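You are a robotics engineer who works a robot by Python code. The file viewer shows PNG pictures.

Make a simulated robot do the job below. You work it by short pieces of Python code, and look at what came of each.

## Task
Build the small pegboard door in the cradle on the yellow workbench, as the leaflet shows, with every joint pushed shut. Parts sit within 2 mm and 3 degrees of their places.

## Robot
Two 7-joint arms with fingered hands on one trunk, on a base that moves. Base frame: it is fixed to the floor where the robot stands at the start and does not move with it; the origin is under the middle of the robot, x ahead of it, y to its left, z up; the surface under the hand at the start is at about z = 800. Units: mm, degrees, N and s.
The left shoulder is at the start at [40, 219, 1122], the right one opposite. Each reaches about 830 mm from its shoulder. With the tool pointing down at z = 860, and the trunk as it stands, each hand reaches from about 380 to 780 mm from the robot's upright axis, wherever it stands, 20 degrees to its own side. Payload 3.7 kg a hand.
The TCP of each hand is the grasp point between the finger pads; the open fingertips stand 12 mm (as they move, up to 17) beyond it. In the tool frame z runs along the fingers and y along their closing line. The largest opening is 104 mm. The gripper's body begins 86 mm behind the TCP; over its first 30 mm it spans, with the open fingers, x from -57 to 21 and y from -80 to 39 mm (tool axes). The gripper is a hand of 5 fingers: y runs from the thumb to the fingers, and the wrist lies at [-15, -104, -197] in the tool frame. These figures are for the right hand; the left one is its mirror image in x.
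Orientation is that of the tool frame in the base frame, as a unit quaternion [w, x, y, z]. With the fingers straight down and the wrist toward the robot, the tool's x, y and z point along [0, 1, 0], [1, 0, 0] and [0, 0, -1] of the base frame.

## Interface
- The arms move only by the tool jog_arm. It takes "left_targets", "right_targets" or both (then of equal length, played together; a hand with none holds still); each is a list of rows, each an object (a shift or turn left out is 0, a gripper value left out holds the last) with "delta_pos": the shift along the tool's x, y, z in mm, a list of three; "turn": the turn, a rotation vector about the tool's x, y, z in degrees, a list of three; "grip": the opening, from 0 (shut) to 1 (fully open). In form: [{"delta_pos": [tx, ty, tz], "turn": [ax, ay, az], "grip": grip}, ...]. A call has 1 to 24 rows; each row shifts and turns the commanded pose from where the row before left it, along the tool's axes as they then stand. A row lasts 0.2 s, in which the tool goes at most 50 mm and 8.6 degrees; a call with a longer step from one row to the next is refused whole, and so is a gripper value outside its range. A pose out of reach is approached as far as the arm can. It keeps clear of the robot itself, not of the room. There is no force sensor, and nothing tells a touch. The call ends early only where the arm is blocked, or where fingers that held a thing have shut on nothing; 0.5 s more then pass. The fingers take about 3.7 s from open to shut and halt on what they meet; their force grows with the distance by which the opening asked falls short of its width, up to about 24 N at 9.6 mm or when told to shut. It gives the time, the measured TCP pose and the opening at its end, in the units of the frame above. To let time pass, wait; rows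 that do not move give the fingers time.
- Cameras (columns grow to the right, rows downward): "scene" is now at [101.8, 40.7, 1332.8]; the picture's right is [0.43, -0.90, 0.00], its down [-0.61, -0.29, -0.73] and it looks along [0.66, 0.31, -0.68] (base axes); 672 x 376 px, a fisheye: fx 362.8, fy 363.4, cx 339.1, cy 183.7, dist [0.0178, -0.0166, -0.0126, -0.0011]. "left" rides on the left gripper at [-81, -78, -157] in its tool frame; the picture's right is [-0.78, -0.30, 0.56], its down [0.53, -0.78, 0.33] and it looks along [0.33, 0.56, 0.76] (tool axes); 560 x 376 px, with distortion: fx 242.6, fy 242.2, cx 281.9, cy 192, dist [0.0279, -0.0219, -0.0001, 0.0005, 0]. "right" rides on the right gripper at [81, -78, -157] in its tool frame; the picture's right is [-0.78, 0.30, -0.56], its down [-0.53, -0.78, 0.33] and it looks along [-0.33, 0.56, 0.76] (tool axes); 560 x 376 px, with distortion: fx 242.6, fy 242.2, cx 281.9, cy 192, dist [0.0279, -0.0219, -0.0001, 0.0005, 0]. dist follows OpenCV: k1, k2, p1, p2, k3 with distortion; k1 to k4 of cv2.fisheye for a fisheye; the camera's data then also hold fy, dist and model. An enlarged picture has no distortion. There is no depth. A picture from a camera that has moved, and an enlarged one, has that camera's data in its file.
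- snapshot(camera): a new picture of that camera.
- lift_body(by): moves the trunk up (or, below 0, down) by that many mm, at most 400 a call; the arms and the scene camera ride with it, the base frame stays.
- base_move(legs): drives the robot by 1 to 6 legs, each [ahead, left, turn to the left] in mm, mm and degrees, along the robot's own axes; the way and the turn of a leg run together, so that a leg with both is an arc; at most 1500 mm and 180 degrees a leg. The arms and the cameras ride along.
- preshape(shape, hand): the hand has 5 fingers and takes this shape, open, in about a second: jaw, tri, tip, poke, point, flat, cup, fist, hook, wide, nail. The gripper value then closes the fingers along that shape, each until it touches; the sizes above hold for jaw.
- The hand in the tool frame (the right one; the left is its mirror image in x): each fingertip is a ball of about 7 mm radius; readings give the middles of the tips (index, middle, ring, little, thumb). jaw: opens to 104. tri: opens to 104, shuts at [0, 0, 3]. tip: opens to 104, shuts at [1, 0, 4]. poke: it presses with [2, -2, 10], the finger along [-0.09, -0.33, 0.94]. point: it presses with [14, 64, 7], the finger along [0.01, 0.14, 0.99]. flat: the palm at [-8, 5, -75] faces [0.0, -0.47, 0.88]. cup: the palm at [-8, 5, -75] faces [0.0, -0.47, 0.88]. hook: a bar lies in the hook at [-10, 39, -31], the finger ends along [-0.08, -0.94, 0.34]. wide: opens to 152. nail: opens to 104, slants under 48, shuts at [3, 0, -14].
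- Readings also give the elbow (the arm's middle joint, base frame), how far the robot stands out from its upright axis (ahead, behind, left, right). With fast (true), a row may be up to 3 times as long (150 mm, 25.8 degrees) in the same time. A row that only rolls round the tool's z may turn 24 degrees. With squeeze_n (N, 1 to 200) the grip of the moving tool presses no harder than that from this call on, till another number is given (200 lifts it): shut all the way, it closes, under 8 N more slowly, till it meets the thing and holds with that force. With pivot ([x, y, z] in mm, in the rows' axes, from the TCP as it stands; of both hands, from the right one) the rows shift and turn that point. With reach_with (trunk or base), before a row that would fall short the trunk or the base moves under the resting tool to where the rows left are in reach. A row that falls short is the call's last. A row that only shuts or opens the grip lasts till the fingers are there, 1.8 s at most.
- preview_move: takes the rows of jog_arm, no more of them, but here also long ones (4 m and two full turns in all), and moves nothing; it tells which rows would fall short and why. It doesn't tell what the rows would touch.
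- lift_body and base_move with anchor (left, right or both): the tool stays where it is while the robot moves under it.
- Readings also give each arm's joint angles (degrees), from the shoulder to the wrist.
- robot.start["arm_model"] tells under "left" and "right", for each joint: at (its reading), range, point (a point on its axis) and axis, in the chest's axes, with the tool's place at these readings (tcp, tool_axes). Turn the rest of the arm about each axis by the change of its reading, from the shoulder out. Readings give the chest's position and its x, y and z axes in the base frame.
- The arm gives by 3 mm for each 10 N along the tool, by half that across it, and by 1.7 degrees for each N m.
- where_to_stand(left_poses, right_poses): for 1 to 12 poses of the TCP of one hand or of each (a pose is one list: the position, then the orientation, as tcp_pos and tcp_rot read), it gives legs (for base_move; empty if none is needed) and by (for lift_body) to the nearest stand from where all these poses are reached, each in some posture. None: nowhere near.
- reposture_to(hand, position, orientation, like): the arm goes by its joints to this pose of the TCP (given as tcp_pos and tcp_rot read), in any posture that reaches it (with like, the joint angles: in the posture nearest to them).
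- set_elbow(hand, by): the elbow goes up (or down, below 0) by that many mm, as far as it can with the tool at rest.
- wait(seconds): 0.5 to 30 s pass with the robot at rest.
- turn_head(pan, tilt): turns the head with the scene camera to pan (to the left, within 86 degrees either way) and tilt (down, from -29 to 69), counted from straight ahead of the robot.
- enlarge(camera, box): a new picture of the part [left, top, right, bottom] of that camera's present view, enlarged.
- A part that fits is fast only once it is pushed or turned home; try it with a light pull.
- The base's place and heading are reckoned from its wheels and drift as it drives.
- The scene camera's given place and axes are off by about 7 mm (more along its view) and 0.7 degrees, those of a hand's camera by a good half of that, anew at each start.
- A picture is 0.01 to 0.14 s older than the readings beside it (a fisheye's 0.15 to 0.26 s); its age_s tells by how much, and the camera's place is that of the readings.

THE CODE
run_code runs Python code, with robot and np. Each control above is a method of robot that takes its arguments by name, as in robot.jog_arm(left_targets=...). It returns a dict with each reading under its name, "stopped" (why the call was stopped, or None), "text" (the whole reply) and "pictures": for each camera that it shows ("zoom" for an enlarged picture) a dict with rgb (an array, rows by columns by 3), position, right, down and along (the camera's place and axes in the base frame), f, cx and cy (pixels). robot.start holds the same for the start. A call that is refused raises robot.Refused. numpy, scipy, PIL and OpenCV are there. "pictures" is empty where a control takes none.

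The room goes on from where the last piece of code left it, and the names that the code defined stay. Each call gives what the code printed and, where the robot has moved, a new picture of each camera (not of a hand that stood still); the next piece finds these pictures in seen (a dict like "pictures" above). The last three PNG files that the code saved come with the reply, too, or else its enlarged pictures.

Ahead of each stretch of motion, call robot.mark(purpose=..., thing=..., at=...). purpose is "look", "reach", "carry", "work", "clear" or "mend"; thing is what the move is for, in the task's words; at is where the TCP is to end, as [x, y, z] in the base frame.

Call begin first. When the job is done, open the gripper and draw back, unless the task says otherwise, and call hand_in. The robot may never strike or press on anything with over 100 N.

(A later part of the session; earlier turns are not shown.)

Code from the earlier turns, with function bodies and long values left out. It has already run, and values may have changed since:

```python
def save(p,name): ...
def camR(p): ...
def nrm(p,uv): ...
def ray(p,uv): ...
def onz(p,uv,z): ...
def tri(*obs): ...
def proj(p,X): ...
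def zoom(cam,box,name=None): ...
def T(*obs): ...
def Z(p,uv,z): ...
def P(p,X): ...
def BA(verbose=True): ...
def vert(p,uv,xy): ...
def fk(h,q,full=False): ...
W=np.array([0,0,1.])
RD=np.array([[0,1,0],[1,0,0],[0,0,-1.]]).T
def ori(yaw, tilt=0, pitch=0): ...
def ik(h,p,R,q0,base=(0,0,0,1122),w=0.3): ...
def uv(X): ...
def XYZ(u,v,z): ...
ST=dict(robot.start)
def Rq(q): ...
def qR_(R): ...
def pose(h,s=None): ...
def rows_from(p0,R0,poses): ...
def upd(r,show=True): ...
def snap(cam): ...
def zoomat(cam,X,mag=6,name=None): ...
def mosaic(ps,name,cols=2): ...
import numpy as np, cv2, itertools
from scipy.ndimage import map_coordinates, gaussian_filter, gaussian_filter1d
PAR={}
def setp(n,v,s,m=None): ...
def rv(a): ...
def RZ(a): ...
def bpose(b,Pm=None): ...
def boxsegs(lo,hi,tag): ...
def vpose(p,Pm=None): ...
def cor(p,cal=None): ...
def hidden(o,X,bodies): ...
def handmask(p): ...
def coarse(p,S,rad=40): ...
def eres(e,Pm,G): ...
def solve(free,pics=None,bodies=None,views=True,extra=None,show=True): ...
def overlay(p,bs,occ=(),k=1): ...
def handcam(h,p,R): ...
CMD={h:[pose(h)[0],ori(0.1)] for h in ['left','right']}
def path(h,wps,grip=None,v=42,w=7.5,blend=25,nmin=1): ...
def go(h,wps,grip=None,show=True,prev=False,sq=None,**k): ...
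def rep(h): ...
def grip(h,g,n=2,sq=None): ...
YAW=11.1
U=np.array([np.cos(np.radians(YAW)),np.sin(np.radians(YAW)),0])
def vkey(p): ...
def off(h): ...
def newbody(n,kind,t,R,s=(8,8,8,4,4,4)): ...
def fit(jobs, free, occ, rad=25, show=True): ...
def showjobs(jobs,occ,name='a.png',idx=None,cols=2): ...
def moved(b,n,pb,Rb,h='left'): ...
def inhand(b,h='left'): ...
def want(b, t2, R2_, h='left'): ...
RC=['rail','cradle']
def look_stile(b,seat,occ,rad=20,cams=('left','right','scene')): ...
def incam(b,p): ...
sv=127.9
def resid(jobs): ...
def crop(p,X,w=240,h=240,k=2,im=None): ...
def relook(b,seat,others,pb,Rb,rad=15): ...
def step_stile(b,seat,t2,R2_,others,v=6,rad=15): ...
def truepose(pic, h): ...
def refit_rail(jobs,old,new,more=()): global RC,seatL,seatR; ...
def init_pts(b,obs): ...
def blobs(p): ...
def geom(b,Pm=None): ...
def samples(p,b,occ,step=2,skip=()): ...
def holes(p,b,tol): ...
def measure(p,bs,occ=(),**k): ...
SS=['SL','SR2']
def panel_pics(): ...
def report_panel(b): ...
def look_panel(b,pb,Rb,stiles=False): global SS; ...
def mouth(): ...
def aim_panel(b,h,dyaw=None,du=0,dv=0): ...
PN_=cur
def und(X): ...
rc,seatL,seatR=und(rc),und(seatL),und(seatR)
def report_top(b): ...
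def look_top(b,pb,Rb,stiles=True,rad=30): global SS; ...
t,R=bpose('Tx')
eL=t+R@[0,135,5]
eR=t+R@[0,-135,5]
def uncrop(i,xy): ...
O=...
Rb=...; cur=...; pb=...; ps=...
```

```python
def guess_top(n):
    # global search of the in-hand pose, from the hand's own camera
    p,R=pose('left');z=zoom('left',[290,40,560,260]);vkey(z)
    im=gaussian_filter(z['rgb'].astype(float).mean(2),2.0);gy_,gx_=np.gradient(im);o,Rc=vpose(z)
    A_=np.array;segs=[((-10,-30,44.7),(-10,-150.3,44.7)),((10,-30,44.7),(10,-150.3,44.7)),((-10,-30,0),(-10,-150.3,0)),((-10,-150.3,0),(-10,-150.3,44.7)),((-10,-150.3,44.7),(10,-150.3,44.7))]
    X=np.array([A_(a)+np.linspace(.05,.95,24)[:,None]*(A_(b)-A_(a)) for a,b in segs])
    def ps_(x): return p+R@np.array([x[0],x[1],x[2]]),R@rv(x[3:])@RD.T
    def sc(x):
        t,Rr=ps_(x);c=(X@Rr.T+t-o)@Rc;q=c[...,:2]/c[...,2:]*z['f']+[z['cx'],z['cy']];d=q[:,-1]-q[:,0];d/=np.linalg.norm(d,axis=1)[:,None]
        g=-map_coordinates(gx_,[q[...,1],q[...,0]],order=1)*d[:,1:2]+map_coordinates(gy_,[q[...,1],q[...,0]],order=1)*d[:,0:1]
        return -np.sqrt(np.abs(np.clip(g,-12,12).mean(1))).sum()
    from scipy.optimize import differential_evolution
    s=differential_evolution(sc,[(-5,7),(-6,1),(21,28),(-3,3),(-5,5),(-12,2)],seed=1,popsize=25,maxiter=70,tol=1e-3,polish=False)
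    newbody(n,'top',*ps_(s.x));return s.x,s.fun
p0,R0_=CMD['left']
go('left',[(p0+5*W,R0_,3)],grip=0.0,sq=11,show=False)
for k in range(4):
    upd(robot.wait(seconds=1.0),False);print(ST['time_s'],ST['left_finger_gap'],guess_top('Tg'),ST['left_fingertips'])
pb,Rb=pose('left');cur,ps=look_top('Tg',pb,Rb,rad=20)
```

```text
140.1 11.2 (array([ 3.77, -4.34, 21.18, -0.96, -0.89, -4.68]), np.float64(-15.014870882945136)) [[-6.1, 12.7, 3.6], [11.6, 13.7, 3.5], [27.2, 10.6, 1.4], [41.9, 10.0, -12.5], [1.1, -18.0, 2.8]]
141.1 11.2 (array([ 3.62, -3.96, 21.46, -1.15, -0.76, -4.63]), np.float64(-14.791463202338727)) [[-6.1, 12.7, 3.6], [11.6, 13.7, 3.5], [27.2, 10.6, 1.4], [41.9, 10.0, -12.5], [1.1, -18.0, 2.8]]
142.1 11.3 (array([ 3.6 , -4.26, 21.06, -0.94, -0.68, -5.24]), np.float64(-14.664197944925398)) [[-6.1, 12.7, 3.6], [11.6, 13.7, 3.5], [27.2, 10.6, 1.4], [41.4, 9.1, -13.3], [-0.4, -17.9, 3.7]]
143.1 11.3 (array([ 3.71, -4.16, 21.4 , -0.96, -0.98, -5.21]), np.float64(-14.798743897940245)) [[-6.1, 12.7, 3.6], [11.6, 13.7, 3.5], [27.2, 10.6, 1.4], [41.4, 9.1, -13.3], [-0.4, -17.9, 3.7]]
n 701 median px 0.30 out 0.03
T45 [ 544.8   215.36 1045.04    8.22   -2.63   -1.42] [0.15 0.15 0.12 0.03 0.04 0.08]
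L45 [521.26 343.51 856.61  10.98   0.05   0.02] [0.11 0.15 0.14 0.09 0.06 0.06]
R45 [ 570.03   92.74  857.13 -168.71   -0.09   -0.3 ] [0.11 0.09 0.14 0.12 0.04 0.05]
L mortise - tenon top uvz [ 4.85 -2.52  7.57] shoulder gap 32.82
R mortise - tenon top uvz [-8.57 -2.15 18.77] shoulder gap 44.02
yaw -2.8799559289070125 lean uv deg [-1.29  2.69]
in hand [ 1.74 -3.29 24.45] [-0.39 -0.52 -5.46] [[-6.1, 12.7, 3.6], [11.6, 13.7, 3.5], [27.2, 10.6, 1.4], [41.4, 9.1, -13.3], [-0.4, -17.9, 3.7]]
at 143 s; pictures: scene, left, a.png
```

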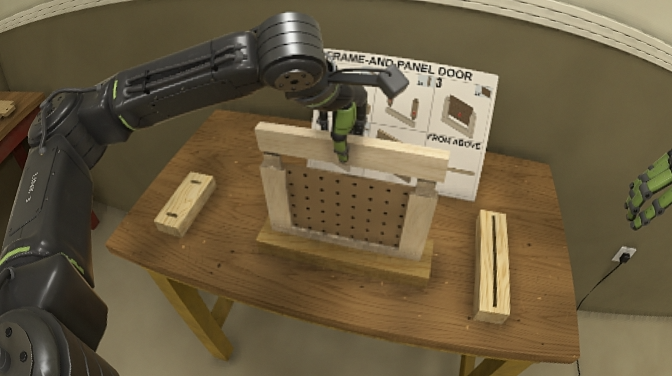

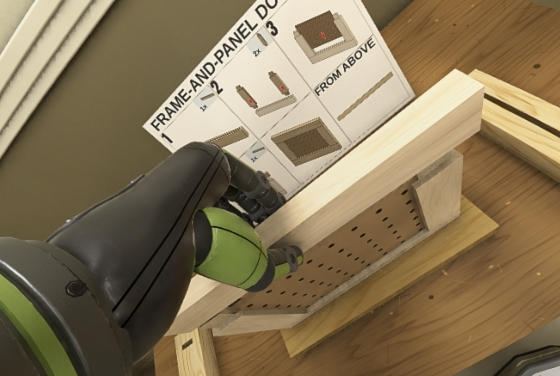

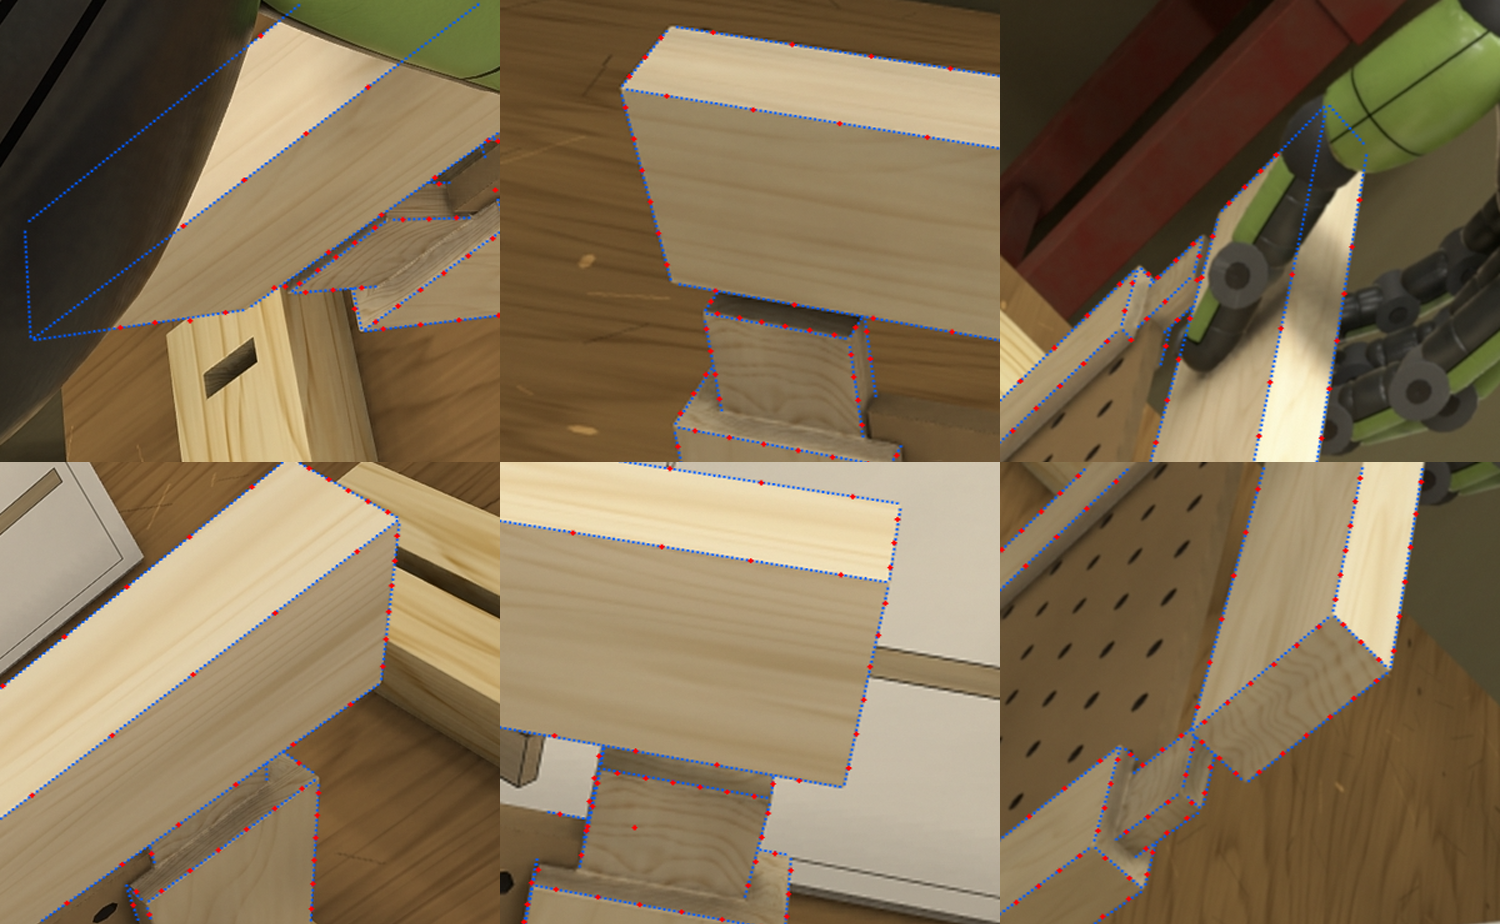

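```python
def tenons(): return [bpose(s)[0]+bpose(s)[1]@np.array([0,0,175.0]) for s in SS]
def aim_top(b,hL,tilt):
    g=tenons();d=g[0]-g[1];y=np.degrees(np.arctan2(-d[0],d[1]));R2_=RZ(y)@rv([-tilt,0,0]);c=(g[0]+g[1])/2;c[2]=g[0][2]+hL+sv*np.sin(np.radians(tilt))
    return want(b,c,R2_)
def relook_top(w=1.0,stiles=True):
    upd(robot.wait(seconds=w),False);rep('left');print(guess_top('Tg'));return look_top('Tg',*pose('left'),stiles=stiles,rad=20)
g=tenons();print(np.linalg.norm(g[0]-g[1]),2*sv)
pT,RT=aim_top(cur,3.0,0.6)
go('left',[(pT,RT,2)],w=0.9,show=False)
cur,ps=relook_top()
```

```text
255.57619565127422 255.8
left t 145.7 [ 549.8  217.7 1060.2] err uvz [-2.6  -1.56  2.13] rot [ 0.06 -0.09 -0.18] gap 12.1 [88.9, 53.9, -77.4, 114.4, 60.7, -85.3, 64.8] chest [42.7, 0.1, 1202.3]
(array([ 1.78, -2.68, 21.69, -1.04, -0.99, -5.8 ]), np.float64(-16.367278535629218))
n 667 median px 0.27 out 0.03
T46 [ 546.55  218.19 1036.32   12.24    0.17   -0.13] [0.15 0.14 0.12 0.03 0.04 0.08]
L46 [521.14 343.29 856.89  10.95  -0.1    0.27] [0.11 0.16 0.14 0.09 0.07 0.06]
R46 [ 569.94   92.71  857.38 -168.71   -0.06   -0.37] [0.11 0.08 0.14 0.11 0.04 0.05]
L mortise - tenon top uvz [-2.53 -0.08  4.8 ] shoulder gap 30.05
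R mortise - tenon top uvz [ 2.62 -0.05  3.57] shoulder gap 28.82
yaw 1.1400788802746966 lean uv deg [-0.13 -0.17]
in hand [ 0.88 -3.11 23.89] [-0.3   0.32 -6.4 ] [[-6.1, 12.7, 3.6], [11.6, 13.7, 3.5], [27.8, 9.3, 1.6], [41.4, 9.1, -13.3], [-1.6, -17.9, 3.2]]
at 146 s; pictures: scene, left, a.png
```

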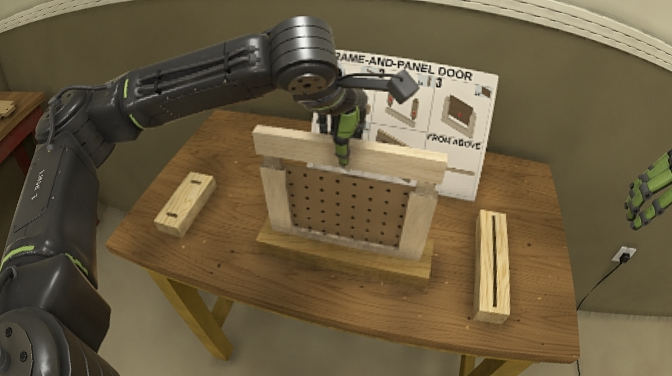

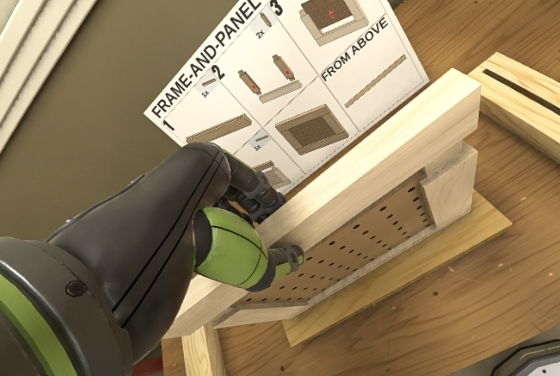

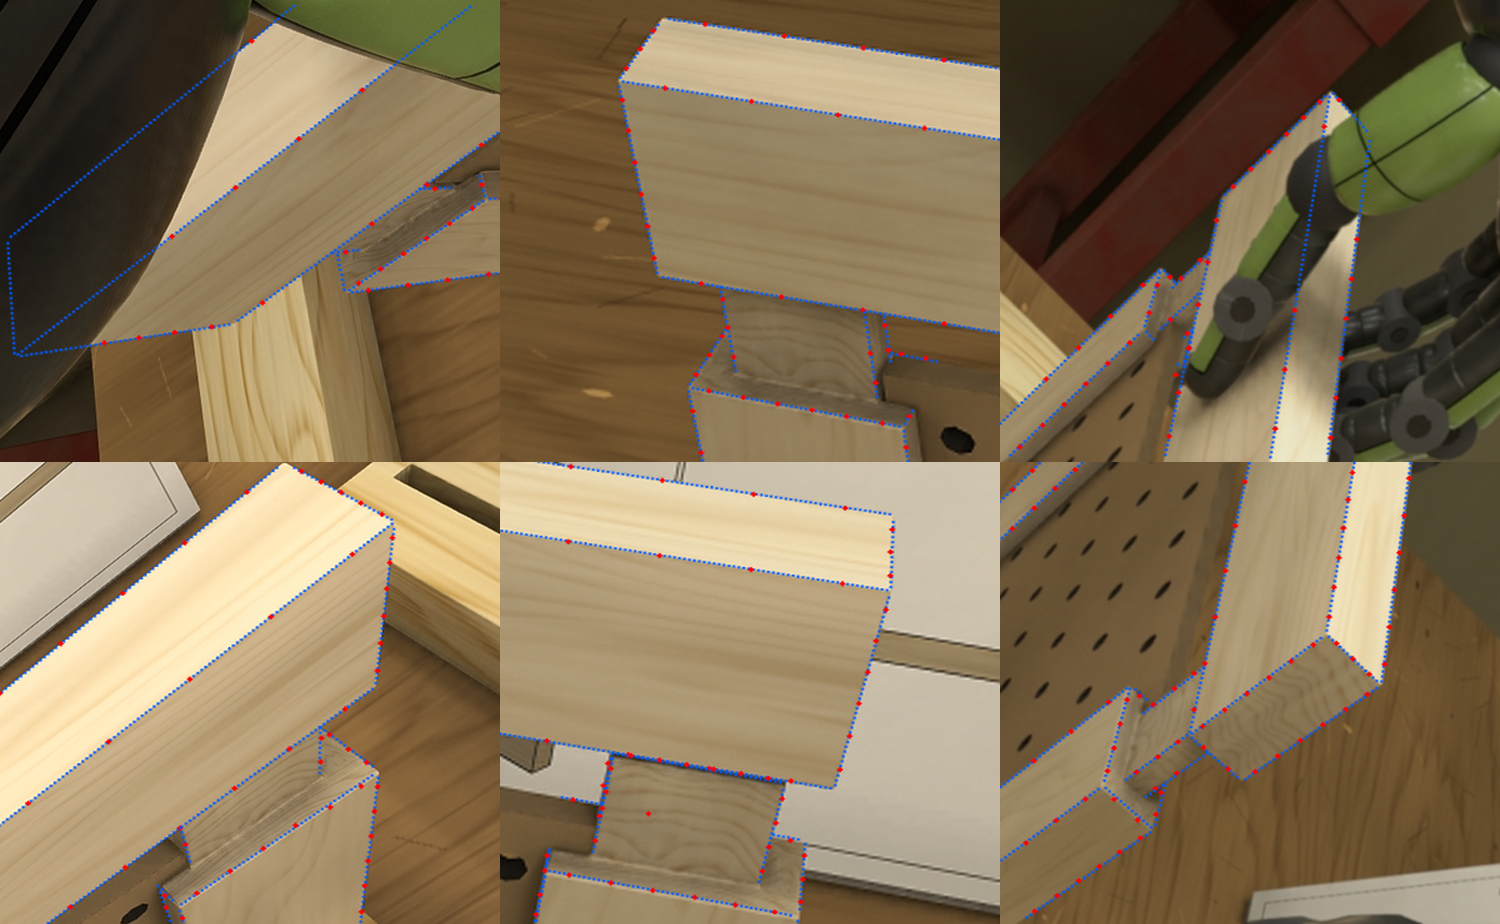

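```python
t,R=bpose(cur);pT,RT=want(cur,t-2.3*W,RZ(-1.15)@R)
go('left',[(pT,RT,1)],w=0.5,show=False)
cur,ps=relook_top(0.7)
```

```text
left t 147.5 [ 549.9  216.9 1057. ] err uvz [-2.63 -2.3   1.23] rot [ 0.24  0.04 -0.25] gap 12.1 [88.6, 54.1, -77.4, 114.2, 60.9, -84.4, 63.5] chest [42.7, 0.1, 1202.3]
(array([ 2.46, -3.37, 21.18, -1.17, -1.2 , -5.31]), np.float64(-16.0139177252939))
n 661 median px 0.28 out 0.04
T47 [ 546.69  218.09 1033.66   10.47    0.16    0.07] [0.15 0.14 0.12 0.03 0.04 0.08]
L47 [521.03 343.21 857.09  11.01  -0.1    0.26] [0.11 0.15 0.14 0.09 0.07 0.06]
R47 [ 569.96   92.72  857.29 -168.72   -0.08   -0.35] [0.1  0.08 0.14 0.11 0.05 0.05]
L mortise - tenon top uvz [ 1.7  -0.12  1.93] shoulder gap 27.18
R mortise - tenon top uvz [-1.18 -0.15  1.03] shoulder gap 26.28
yaw -0.6277292077056487 lean uv deg [ 0.07 -0.16]
in hand [ 1.44 -2.97 23.35] [-0.24  0.12 -5.85] [[-6.1, 12.7, 3.6], [11.6, 13.7, 3.5], [27.8, 9.3, 1.6], [42.0, 9.3, -12.4], [0.5, -17.6, 2.9]]
at 148 s; pictures: scene, a.png
```

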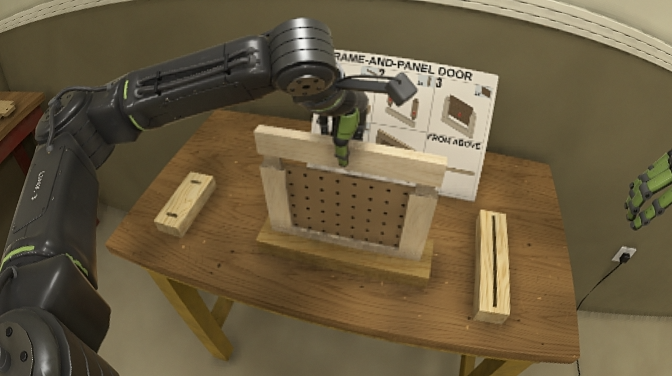

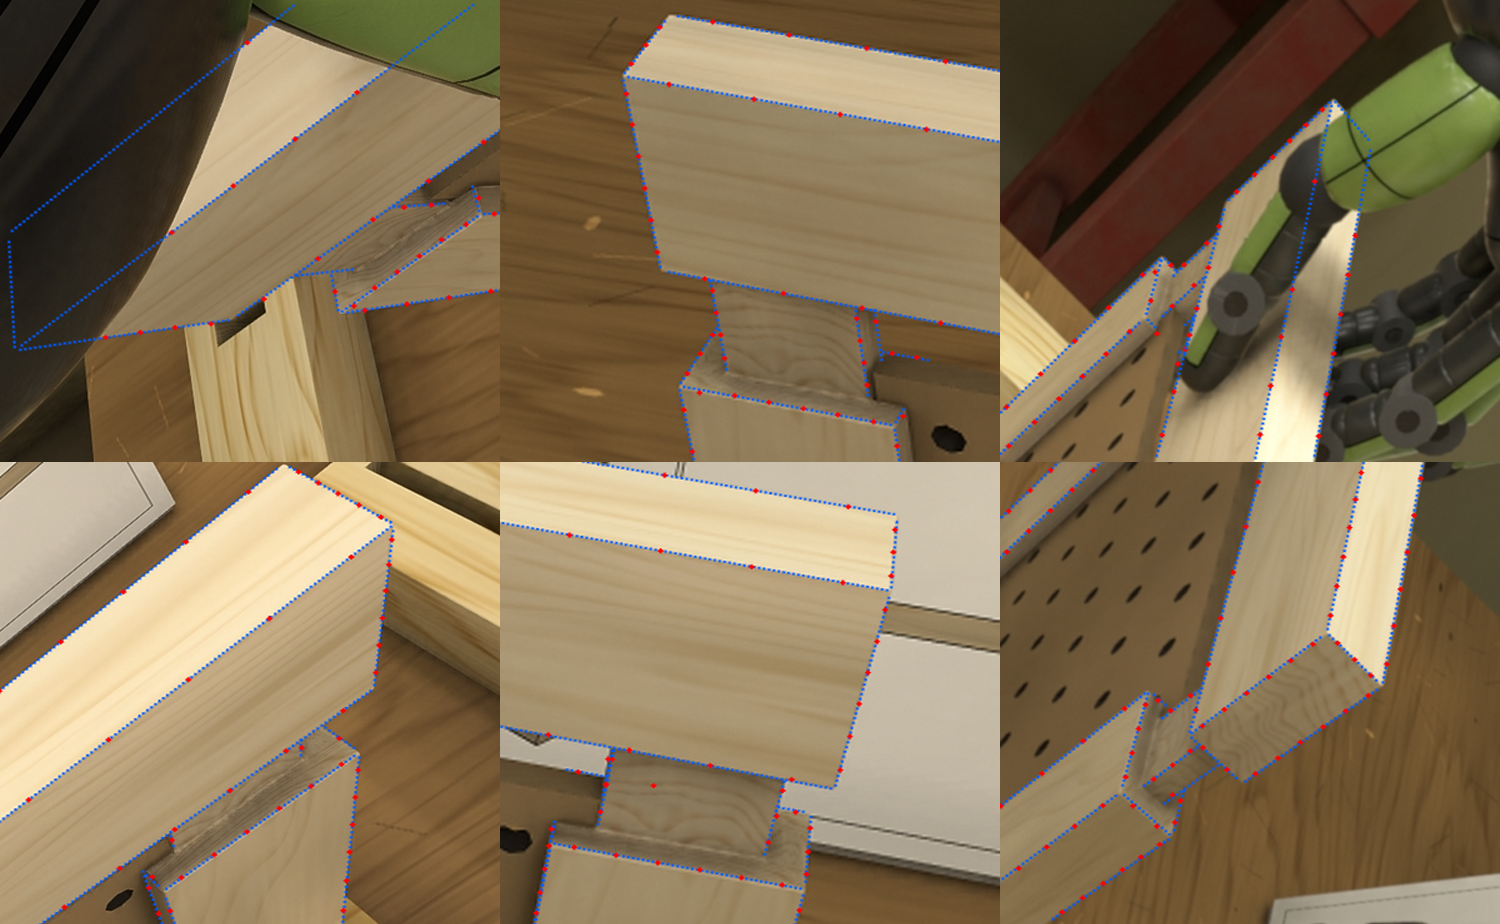

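```python
t,R=bpose(cur);pT,RT=want(cur,t-0.25*U,RZ(0.5)@R)
go('left',[(pT-0.4*W,RT,0.4),(pT-5.5*W,RT,1.3)],w=0.5,blend=0,show=False)
cur,ps=relook_top(0.5)
```

```text
left t 149.5 [ 549.1  217.8 1051.2] err uvz [-3.01 -1.29  0.93] rot [ 0.33  0.11 -0.43] gap 12.1 [87.9, 54.2, -77.7, 114.5, 60.1, -84.3, 64.3] chest [42.7, 0.1, 1202.3]
(array([ 1.99, -3.47, 21.05, -0.85, -0.83, -5.75]), np.float64(-15.792544621807087))
n 642 median px 0.25 out 0.02
T48 [ 546.18  218.25 1028.21   11.08    0.12    0.19] [0.14 0.14 0.12 0.03 0.04 0.08]
L48 [521.06 343.22 857.07  10.97  -0.1    0.3 ] [0.11 0.15 0.14 0.09 0.07 0.06]
R48 [ 569.95   92.75  857.33 -168.7    -0.09   -0.35] [0.1  0.08 0.14 0.11 0.05 0.05]
L mortise - tenon top uvz [-0.28  0.13 -3.6 ] shoulder gap 21.65
R mortise - tenon top uvz [-0.29  0.09 -4.39] shoulder gap 20.86
yaw -0.02449320906714547 lean uv deg [ 0.19 -0.12]
in hand [ 0.66 -2.71 23.02] [-0.2  -0.01 -6.13] [[-6.1, 12.7, 3.6], [11.6, 13.7, 3.5], [27.8, 9.3, 1.6], [42.0, 9.3, -12.4], [0.5, -17.6, 2.9]]
at 150 s; pictures: scene, left, a.png
```

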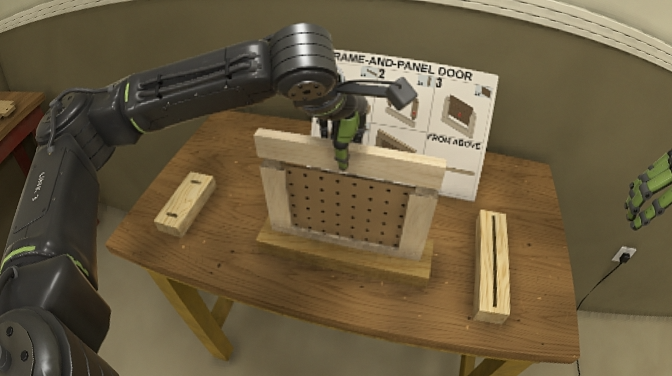

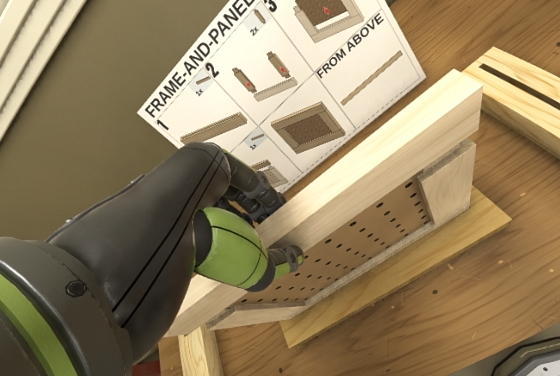

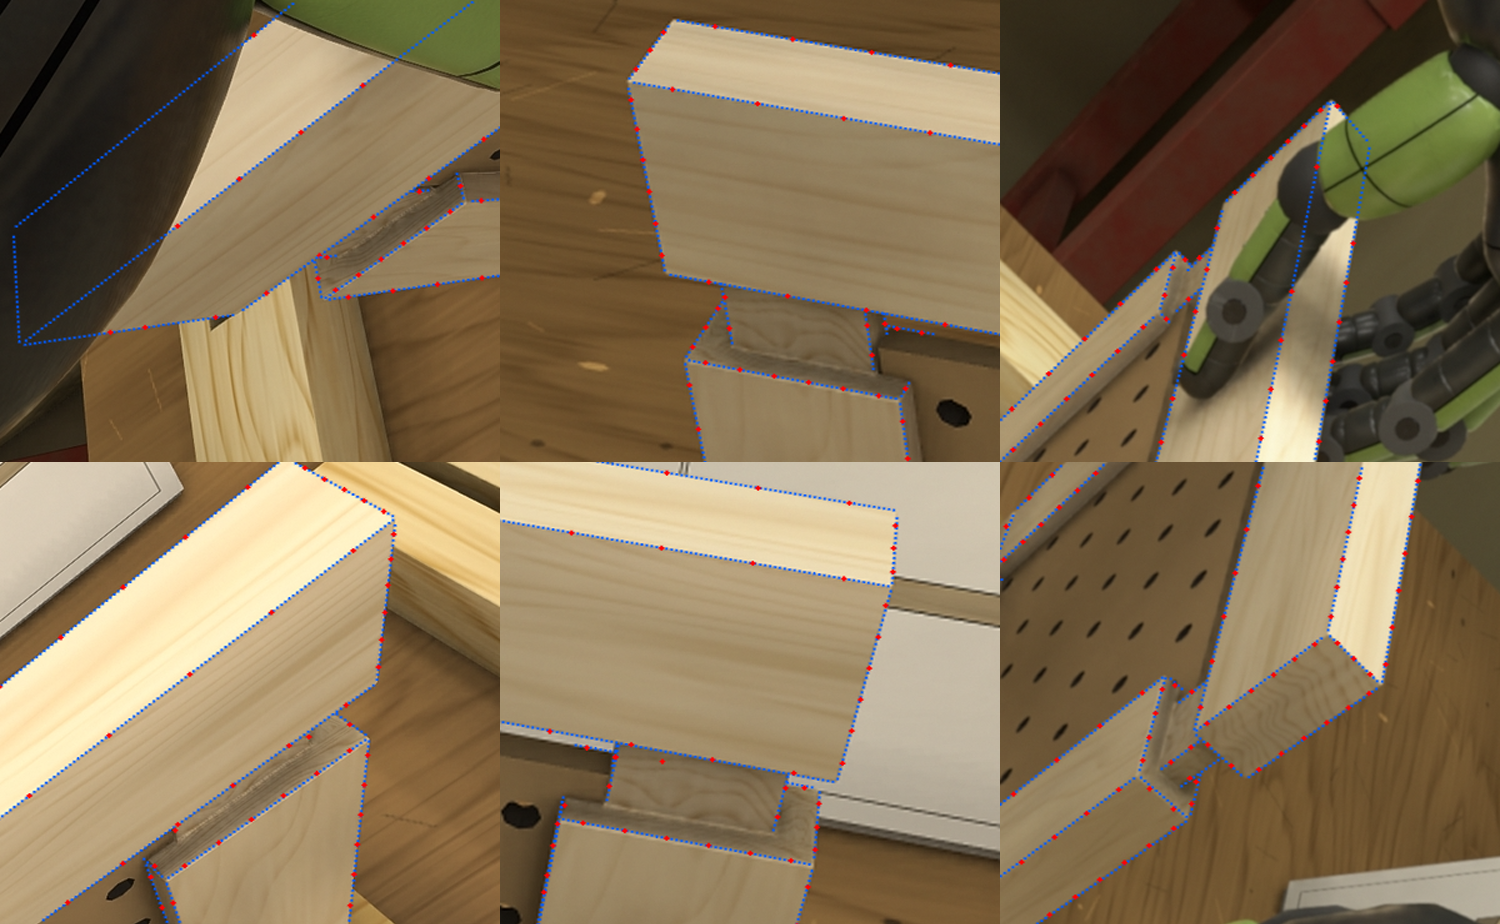

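```python
p0,RS=CMD['left'];pS=p0-21.3*W+0.2*U
robot.mark(purpose='work',thing='top rail: push both joints shut',at=[float(x) for x in pS+off('left')])
go('left',[(pS+9*W,RS,3),(pS-2*W,RS,2)],blend=0,show=False)
cur,ps=relook_top(0.5)
```

```text
left t 152.5 [ 549.2  217.3 1030.6] err uvz [-3.21 -1.8   3.63] rot [ 0.33  0.11 -0.11] gap 11.6 [85.3, 54.4, -78.6, 114.9, 57.3, -82.3, 65.4] chest [42.2, -0.2, 1202.3]
(array([-1.  , -0.16, 26.71,  0.35,  0.28, -5.79]), np.float64(-16.24234664309119))
n 566 median px 0.21 out 0.03
T49 [ 546.36  218.   1007.1    11.02    0.01    0.14] [0.13 0.13 0.12 0.03 0.04 0.09]
L49 [521.18 343.29 856.83  11.01  -0.12   0.34] [0.1  0.15 0.15 0.1  0.08 0.06]
R49 [ 570.13   92.82  857.1  -168.83   -0.04   -0.29] [0.1  0.08 0.15 0.13 0.05 0.06]
L mortise - tenon top uvz [ -0.28  -0.27 -24.71] shoulder gap 0.54
R mortise - tenon top uvz [ -0.3   -0.36 -25.02] shoulder gap 0.23
yaw -0.08177450418551224 lean uv deg [ 0.14 -0.01]
in hand [ 0.92 -2.6  23.52] [-0.25 -0.12 -5.75] [[-6.1, 12.7, 3.6], [11.1, 13.1, 5.1], [27.8, 9.3, 1.6], [41.5, 12.3, -13.4], [0.5, -17.6, 2.9]]
at 152 s; pictures: scene, left, a.png
```

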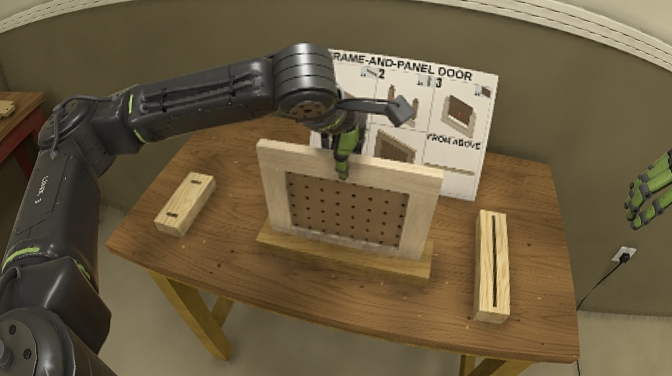

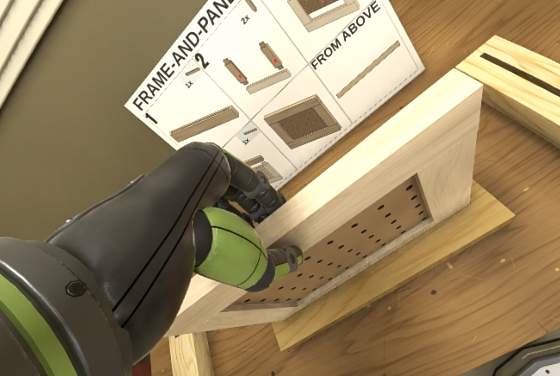

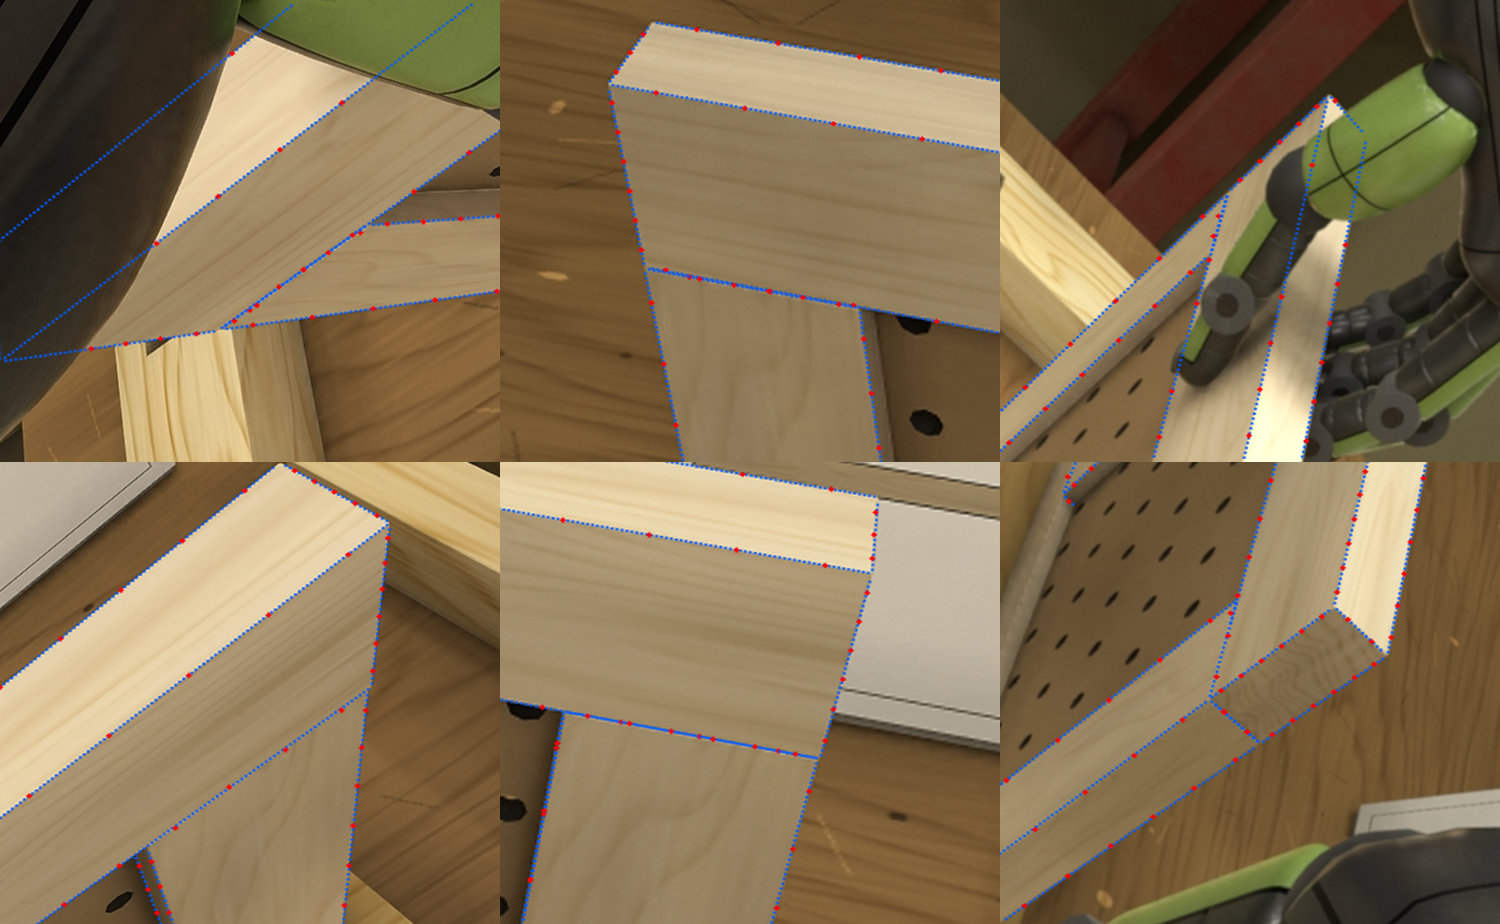

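```python
r=grip('left',0.0,1,sq=20)
go('left',[(pS-8.5*W,RS,2)],show=False);upd(robot.wait(seconds=0.5),False);rep('left')
def seams(name):
    C=[seatL+150*W-10*U,seatR+150*W-10*U,seatL-10*U,seatR-10*U];mosaic([crop(zoomat('scene',c),c,340,220) for c in C],name)
cur,ps=look_top(cur,*pose('left'),rad=10);seams('a.png')
```

```text
None
left t 153.1 [ 549.2  217.  1030.5] err uvz [-3.27 -2.09  3.53] rot [ 0.33  0.11 -0.27] gap 10.8 [85.3, 54.4, -78.7, 114.9, 57.3, -82.3, 65.4] chest [43.4, -1.1, 1201.1]
[[-5.1, 13.6, 4.1], [10.9, 12.7, 3.6], [27.8, 10.7, 1.5], [41.5, 12.3, -13.4], [0.1, -15.8, 2.7]]
left t 154.8 [ 549.6  215.6 1030.3] err uvz [-3.14 -3.54  9.83] rot [ 0.12 -0.19 -0.27] gap 10.4 [84.9, 54.3, -78.6, 114.8, 56.7, -82.0, 65.5] chest [42.5, -0.2, 1201.9]
n 572 median px 0.19 out 0.02
T50 [ 546.98  217.96 1007.07   11.08    0.03    0.31] [0.13 0.13 0.12 0.03 0.04 0.09]
L50 [521.22 343.3  856.8   11.03  -0.07   0.53] [0.1  0.15 0.15 0.1  0.08 0.06]
R50 [ 570.61   92.74  856.58 -168.77   -0.     -0.3 ] [0.09 0.08 0.15 0.12 0.05 0.05]
L mortise - tenon top uvz [ -0.43  -0.25 -24.64] shoulder gap 0.61
R mortise - tenon top uvz [ -0.03  -0.47 -24.58] shoulder gap 0.67
yaw -0.0185713449205398 lean uv deg [ 0.31 -0.03]
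in hand [ 2.62 -2.37 23.23] [ 0.22  0.09 -5.98] [[-4.2, 13.1, 3.9], [11.7, 12.5, 3.9], [27.8, 10.7, 1.5], [41.5, 12.3, -13.4], [1.0, -16.2, 2.4]]
at 155 s; pictures: scene, a.png
```

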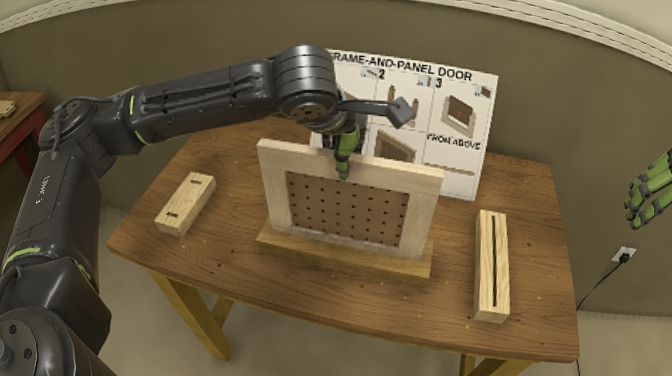

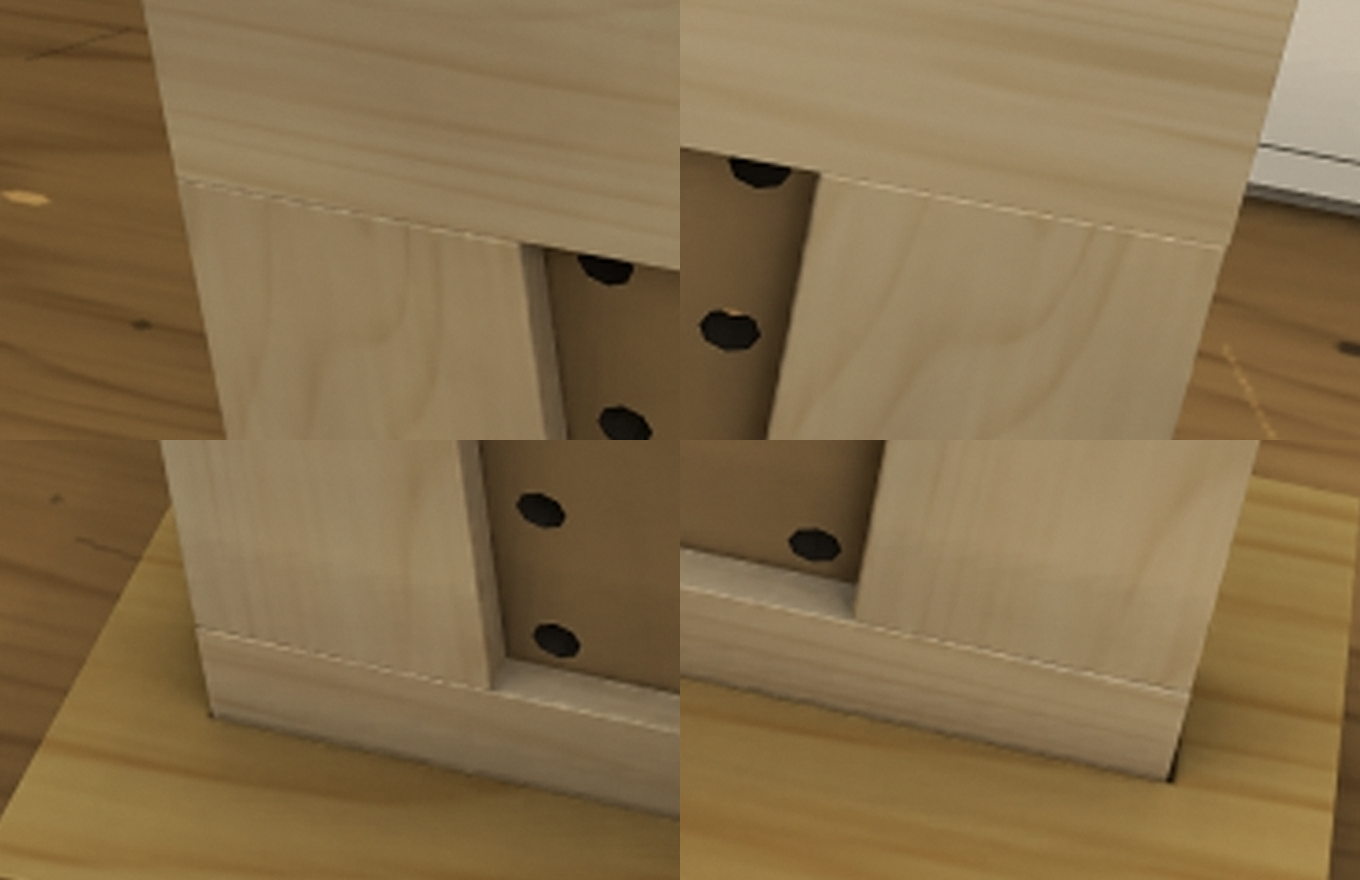

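```python
end=XYZ(490,330,1160)
robot.mark(purpose='clear',thing='finished door',at=[float(x) for x in end])
go('left',[(pS-1*W-0.3*U,RS,3)],show=False)
r=grip('left',0.5,1,sq=200)
p0=CMD['left'][0]
wps=[(p0+75*W,RS,20),(end,ori(YAW))]
tx=go('left',wps,prev=True);print(tx)
r=go('left',wps,grip=1.0,blend=15);upd(robot.wait(seconds=2),False)
pb,Rb=pose('left');cur,ps=look_top(cur,pb,Rb,rad=10)
newbody('Pf','panel',*bpose(PN_),s=(2,2,2,1,1,1))
jobs=[(zoomat('scene',rc+80*W,2.5),RC+SS+[cur],['Pf']),(zoomat('left',rc+80*W,2),RC+SS+[cur],['Pf'])]
fit(jobs,['Pf'],RC+SS+[cur,'Pf'],rad=0)
t0=(seatL+seatR)/2
for b,nom in [(SS[0],seatL),(SS[1],seatR),('Pf',t0+157.3*W),(cur,t0+150.3*W)]: print(b,'off nominal uvz',uv(PAR[b][:3]-nom),'yaw %.2f'%((PAR[b][3]-PAR[RC[0]][3]+90)%180-90),PAR[b][4:])
seams('a.png');save(jobs[0][0],'b.png')
```

```text
None
left t 157.1 [ 548.8  216.8 1031.2] err uvz [-3.4  -2.21  3.23] rot [ 0.49  0.09 -0.27] gap 51.9 [86.1, 54.6, -79.8, 115.1, 57.5, -81.8, 65.8] chest [43.3, -0.3, 1201.7]
[[-5.4, 33.2, 3.8], [11.2, 33.5, 4.1], [26.7, 33.9, 0.5], [42.3, 36.2, -11.3], [0.1, -34.4, 2.7]]
('every row is in reach\nleft fingertips at the last pose, as now bent (base frame): [[449.0, 416.0, 1158.0], [446.0, 433.0, 1158.0], [444.0, 449.0, 1162.0], [443.0, 464.0, 1175.0], [382.0, 409.0, 1159.0]]', 11)
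left t 160.4 [ 415.5  416.2 1163.1] err uvz [-2.15 -1.58  3.1 ] rot [ 0.23 -0.1  -0.39] gap 100.2 [98.0, 91.8, -63.7, 121.1, 83.6, -90.9, 38.1] chest [43.2, 0.6, 1203.0]
out of view left [598.13  20.41]
out of view left [566.87  95.59]
n 552 median px 0.25 out 0.03
T51 [ 546.01  217.82 1007.07   11.14    0.1    -0.03] [0.14 0.14 0.15 0.04 0.04 0.1 ]
L51 [521.03 343.32 856.8   11.07  -0.04   0.12] [0.13 0.13 0.18 0.15 0.07 0.06]
R51 [ 570.44   92.78  856.8  -168.85   -0.04   -0.14] [0.13 0.1  0.16 0.17 0.06 0.06]
L mortise - tenon top uvz [ -0.1   -0.18 -24.51] shoulder gap 0.74
R mortise - tenon top uvz [ -0.22  -0.36 -24.94] shoulder gap 0.31
yaw 0.04149698688008385 lean uv deg [-0.03 -0.1 ]
in hand [-219.74   91.2   155.19] [ 0.07 -0.14 -0.43] [[-5.4, 58.6, 3.0], [11.4, 57.8, 3.7], [27.7, 60.3, -0.8], [43.0, 56.9, -18.9], [0.2, -60.4, 2.2]]
n 252 median px 0.13 out 0.01
Pf [ 546.09  217.67 1013.68 -168.83   -0.08   -0.22] [0.5  0.34 0.87 0.12 0.19 0.16]
L51 off nominal uvz [-0.08 -0.06  0.59] yaw -0.05 [-0.04  0.12]
R51 off nominal uvz [0.08 0.38 0.57] yaw 0.02 [-0.04 -0.14]
Pf off nominal uvz [ 0.28 -0.28  0.16] yaw 0.05 [-0.08 -0.22]
T51 off nominal uvz [ 0.23 -0.12  0.55] yaw 0.02 [ 0.1  -0.03]
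at 162 s; pictures: scene, left, a.png, b.png
```

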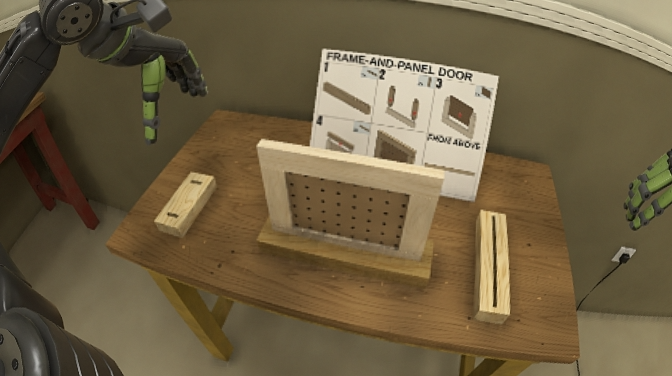

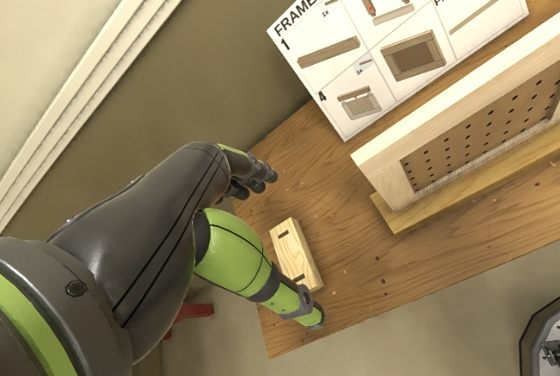

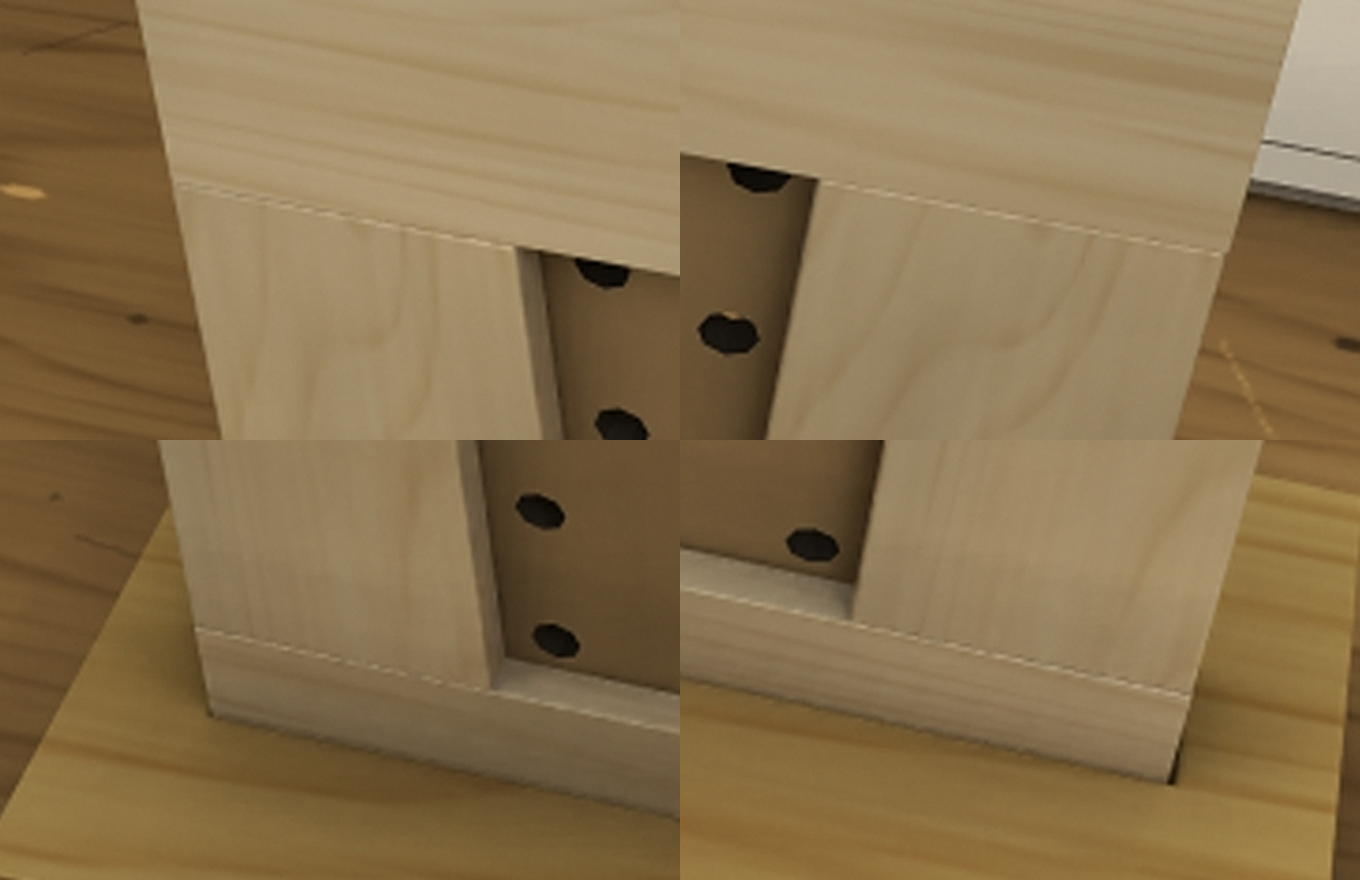

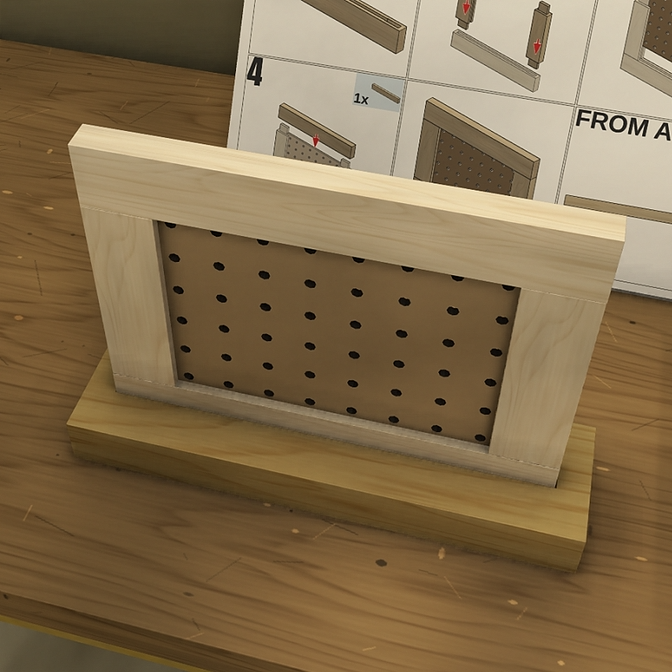

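Request:
hand_in()

```text
Handed in.
```

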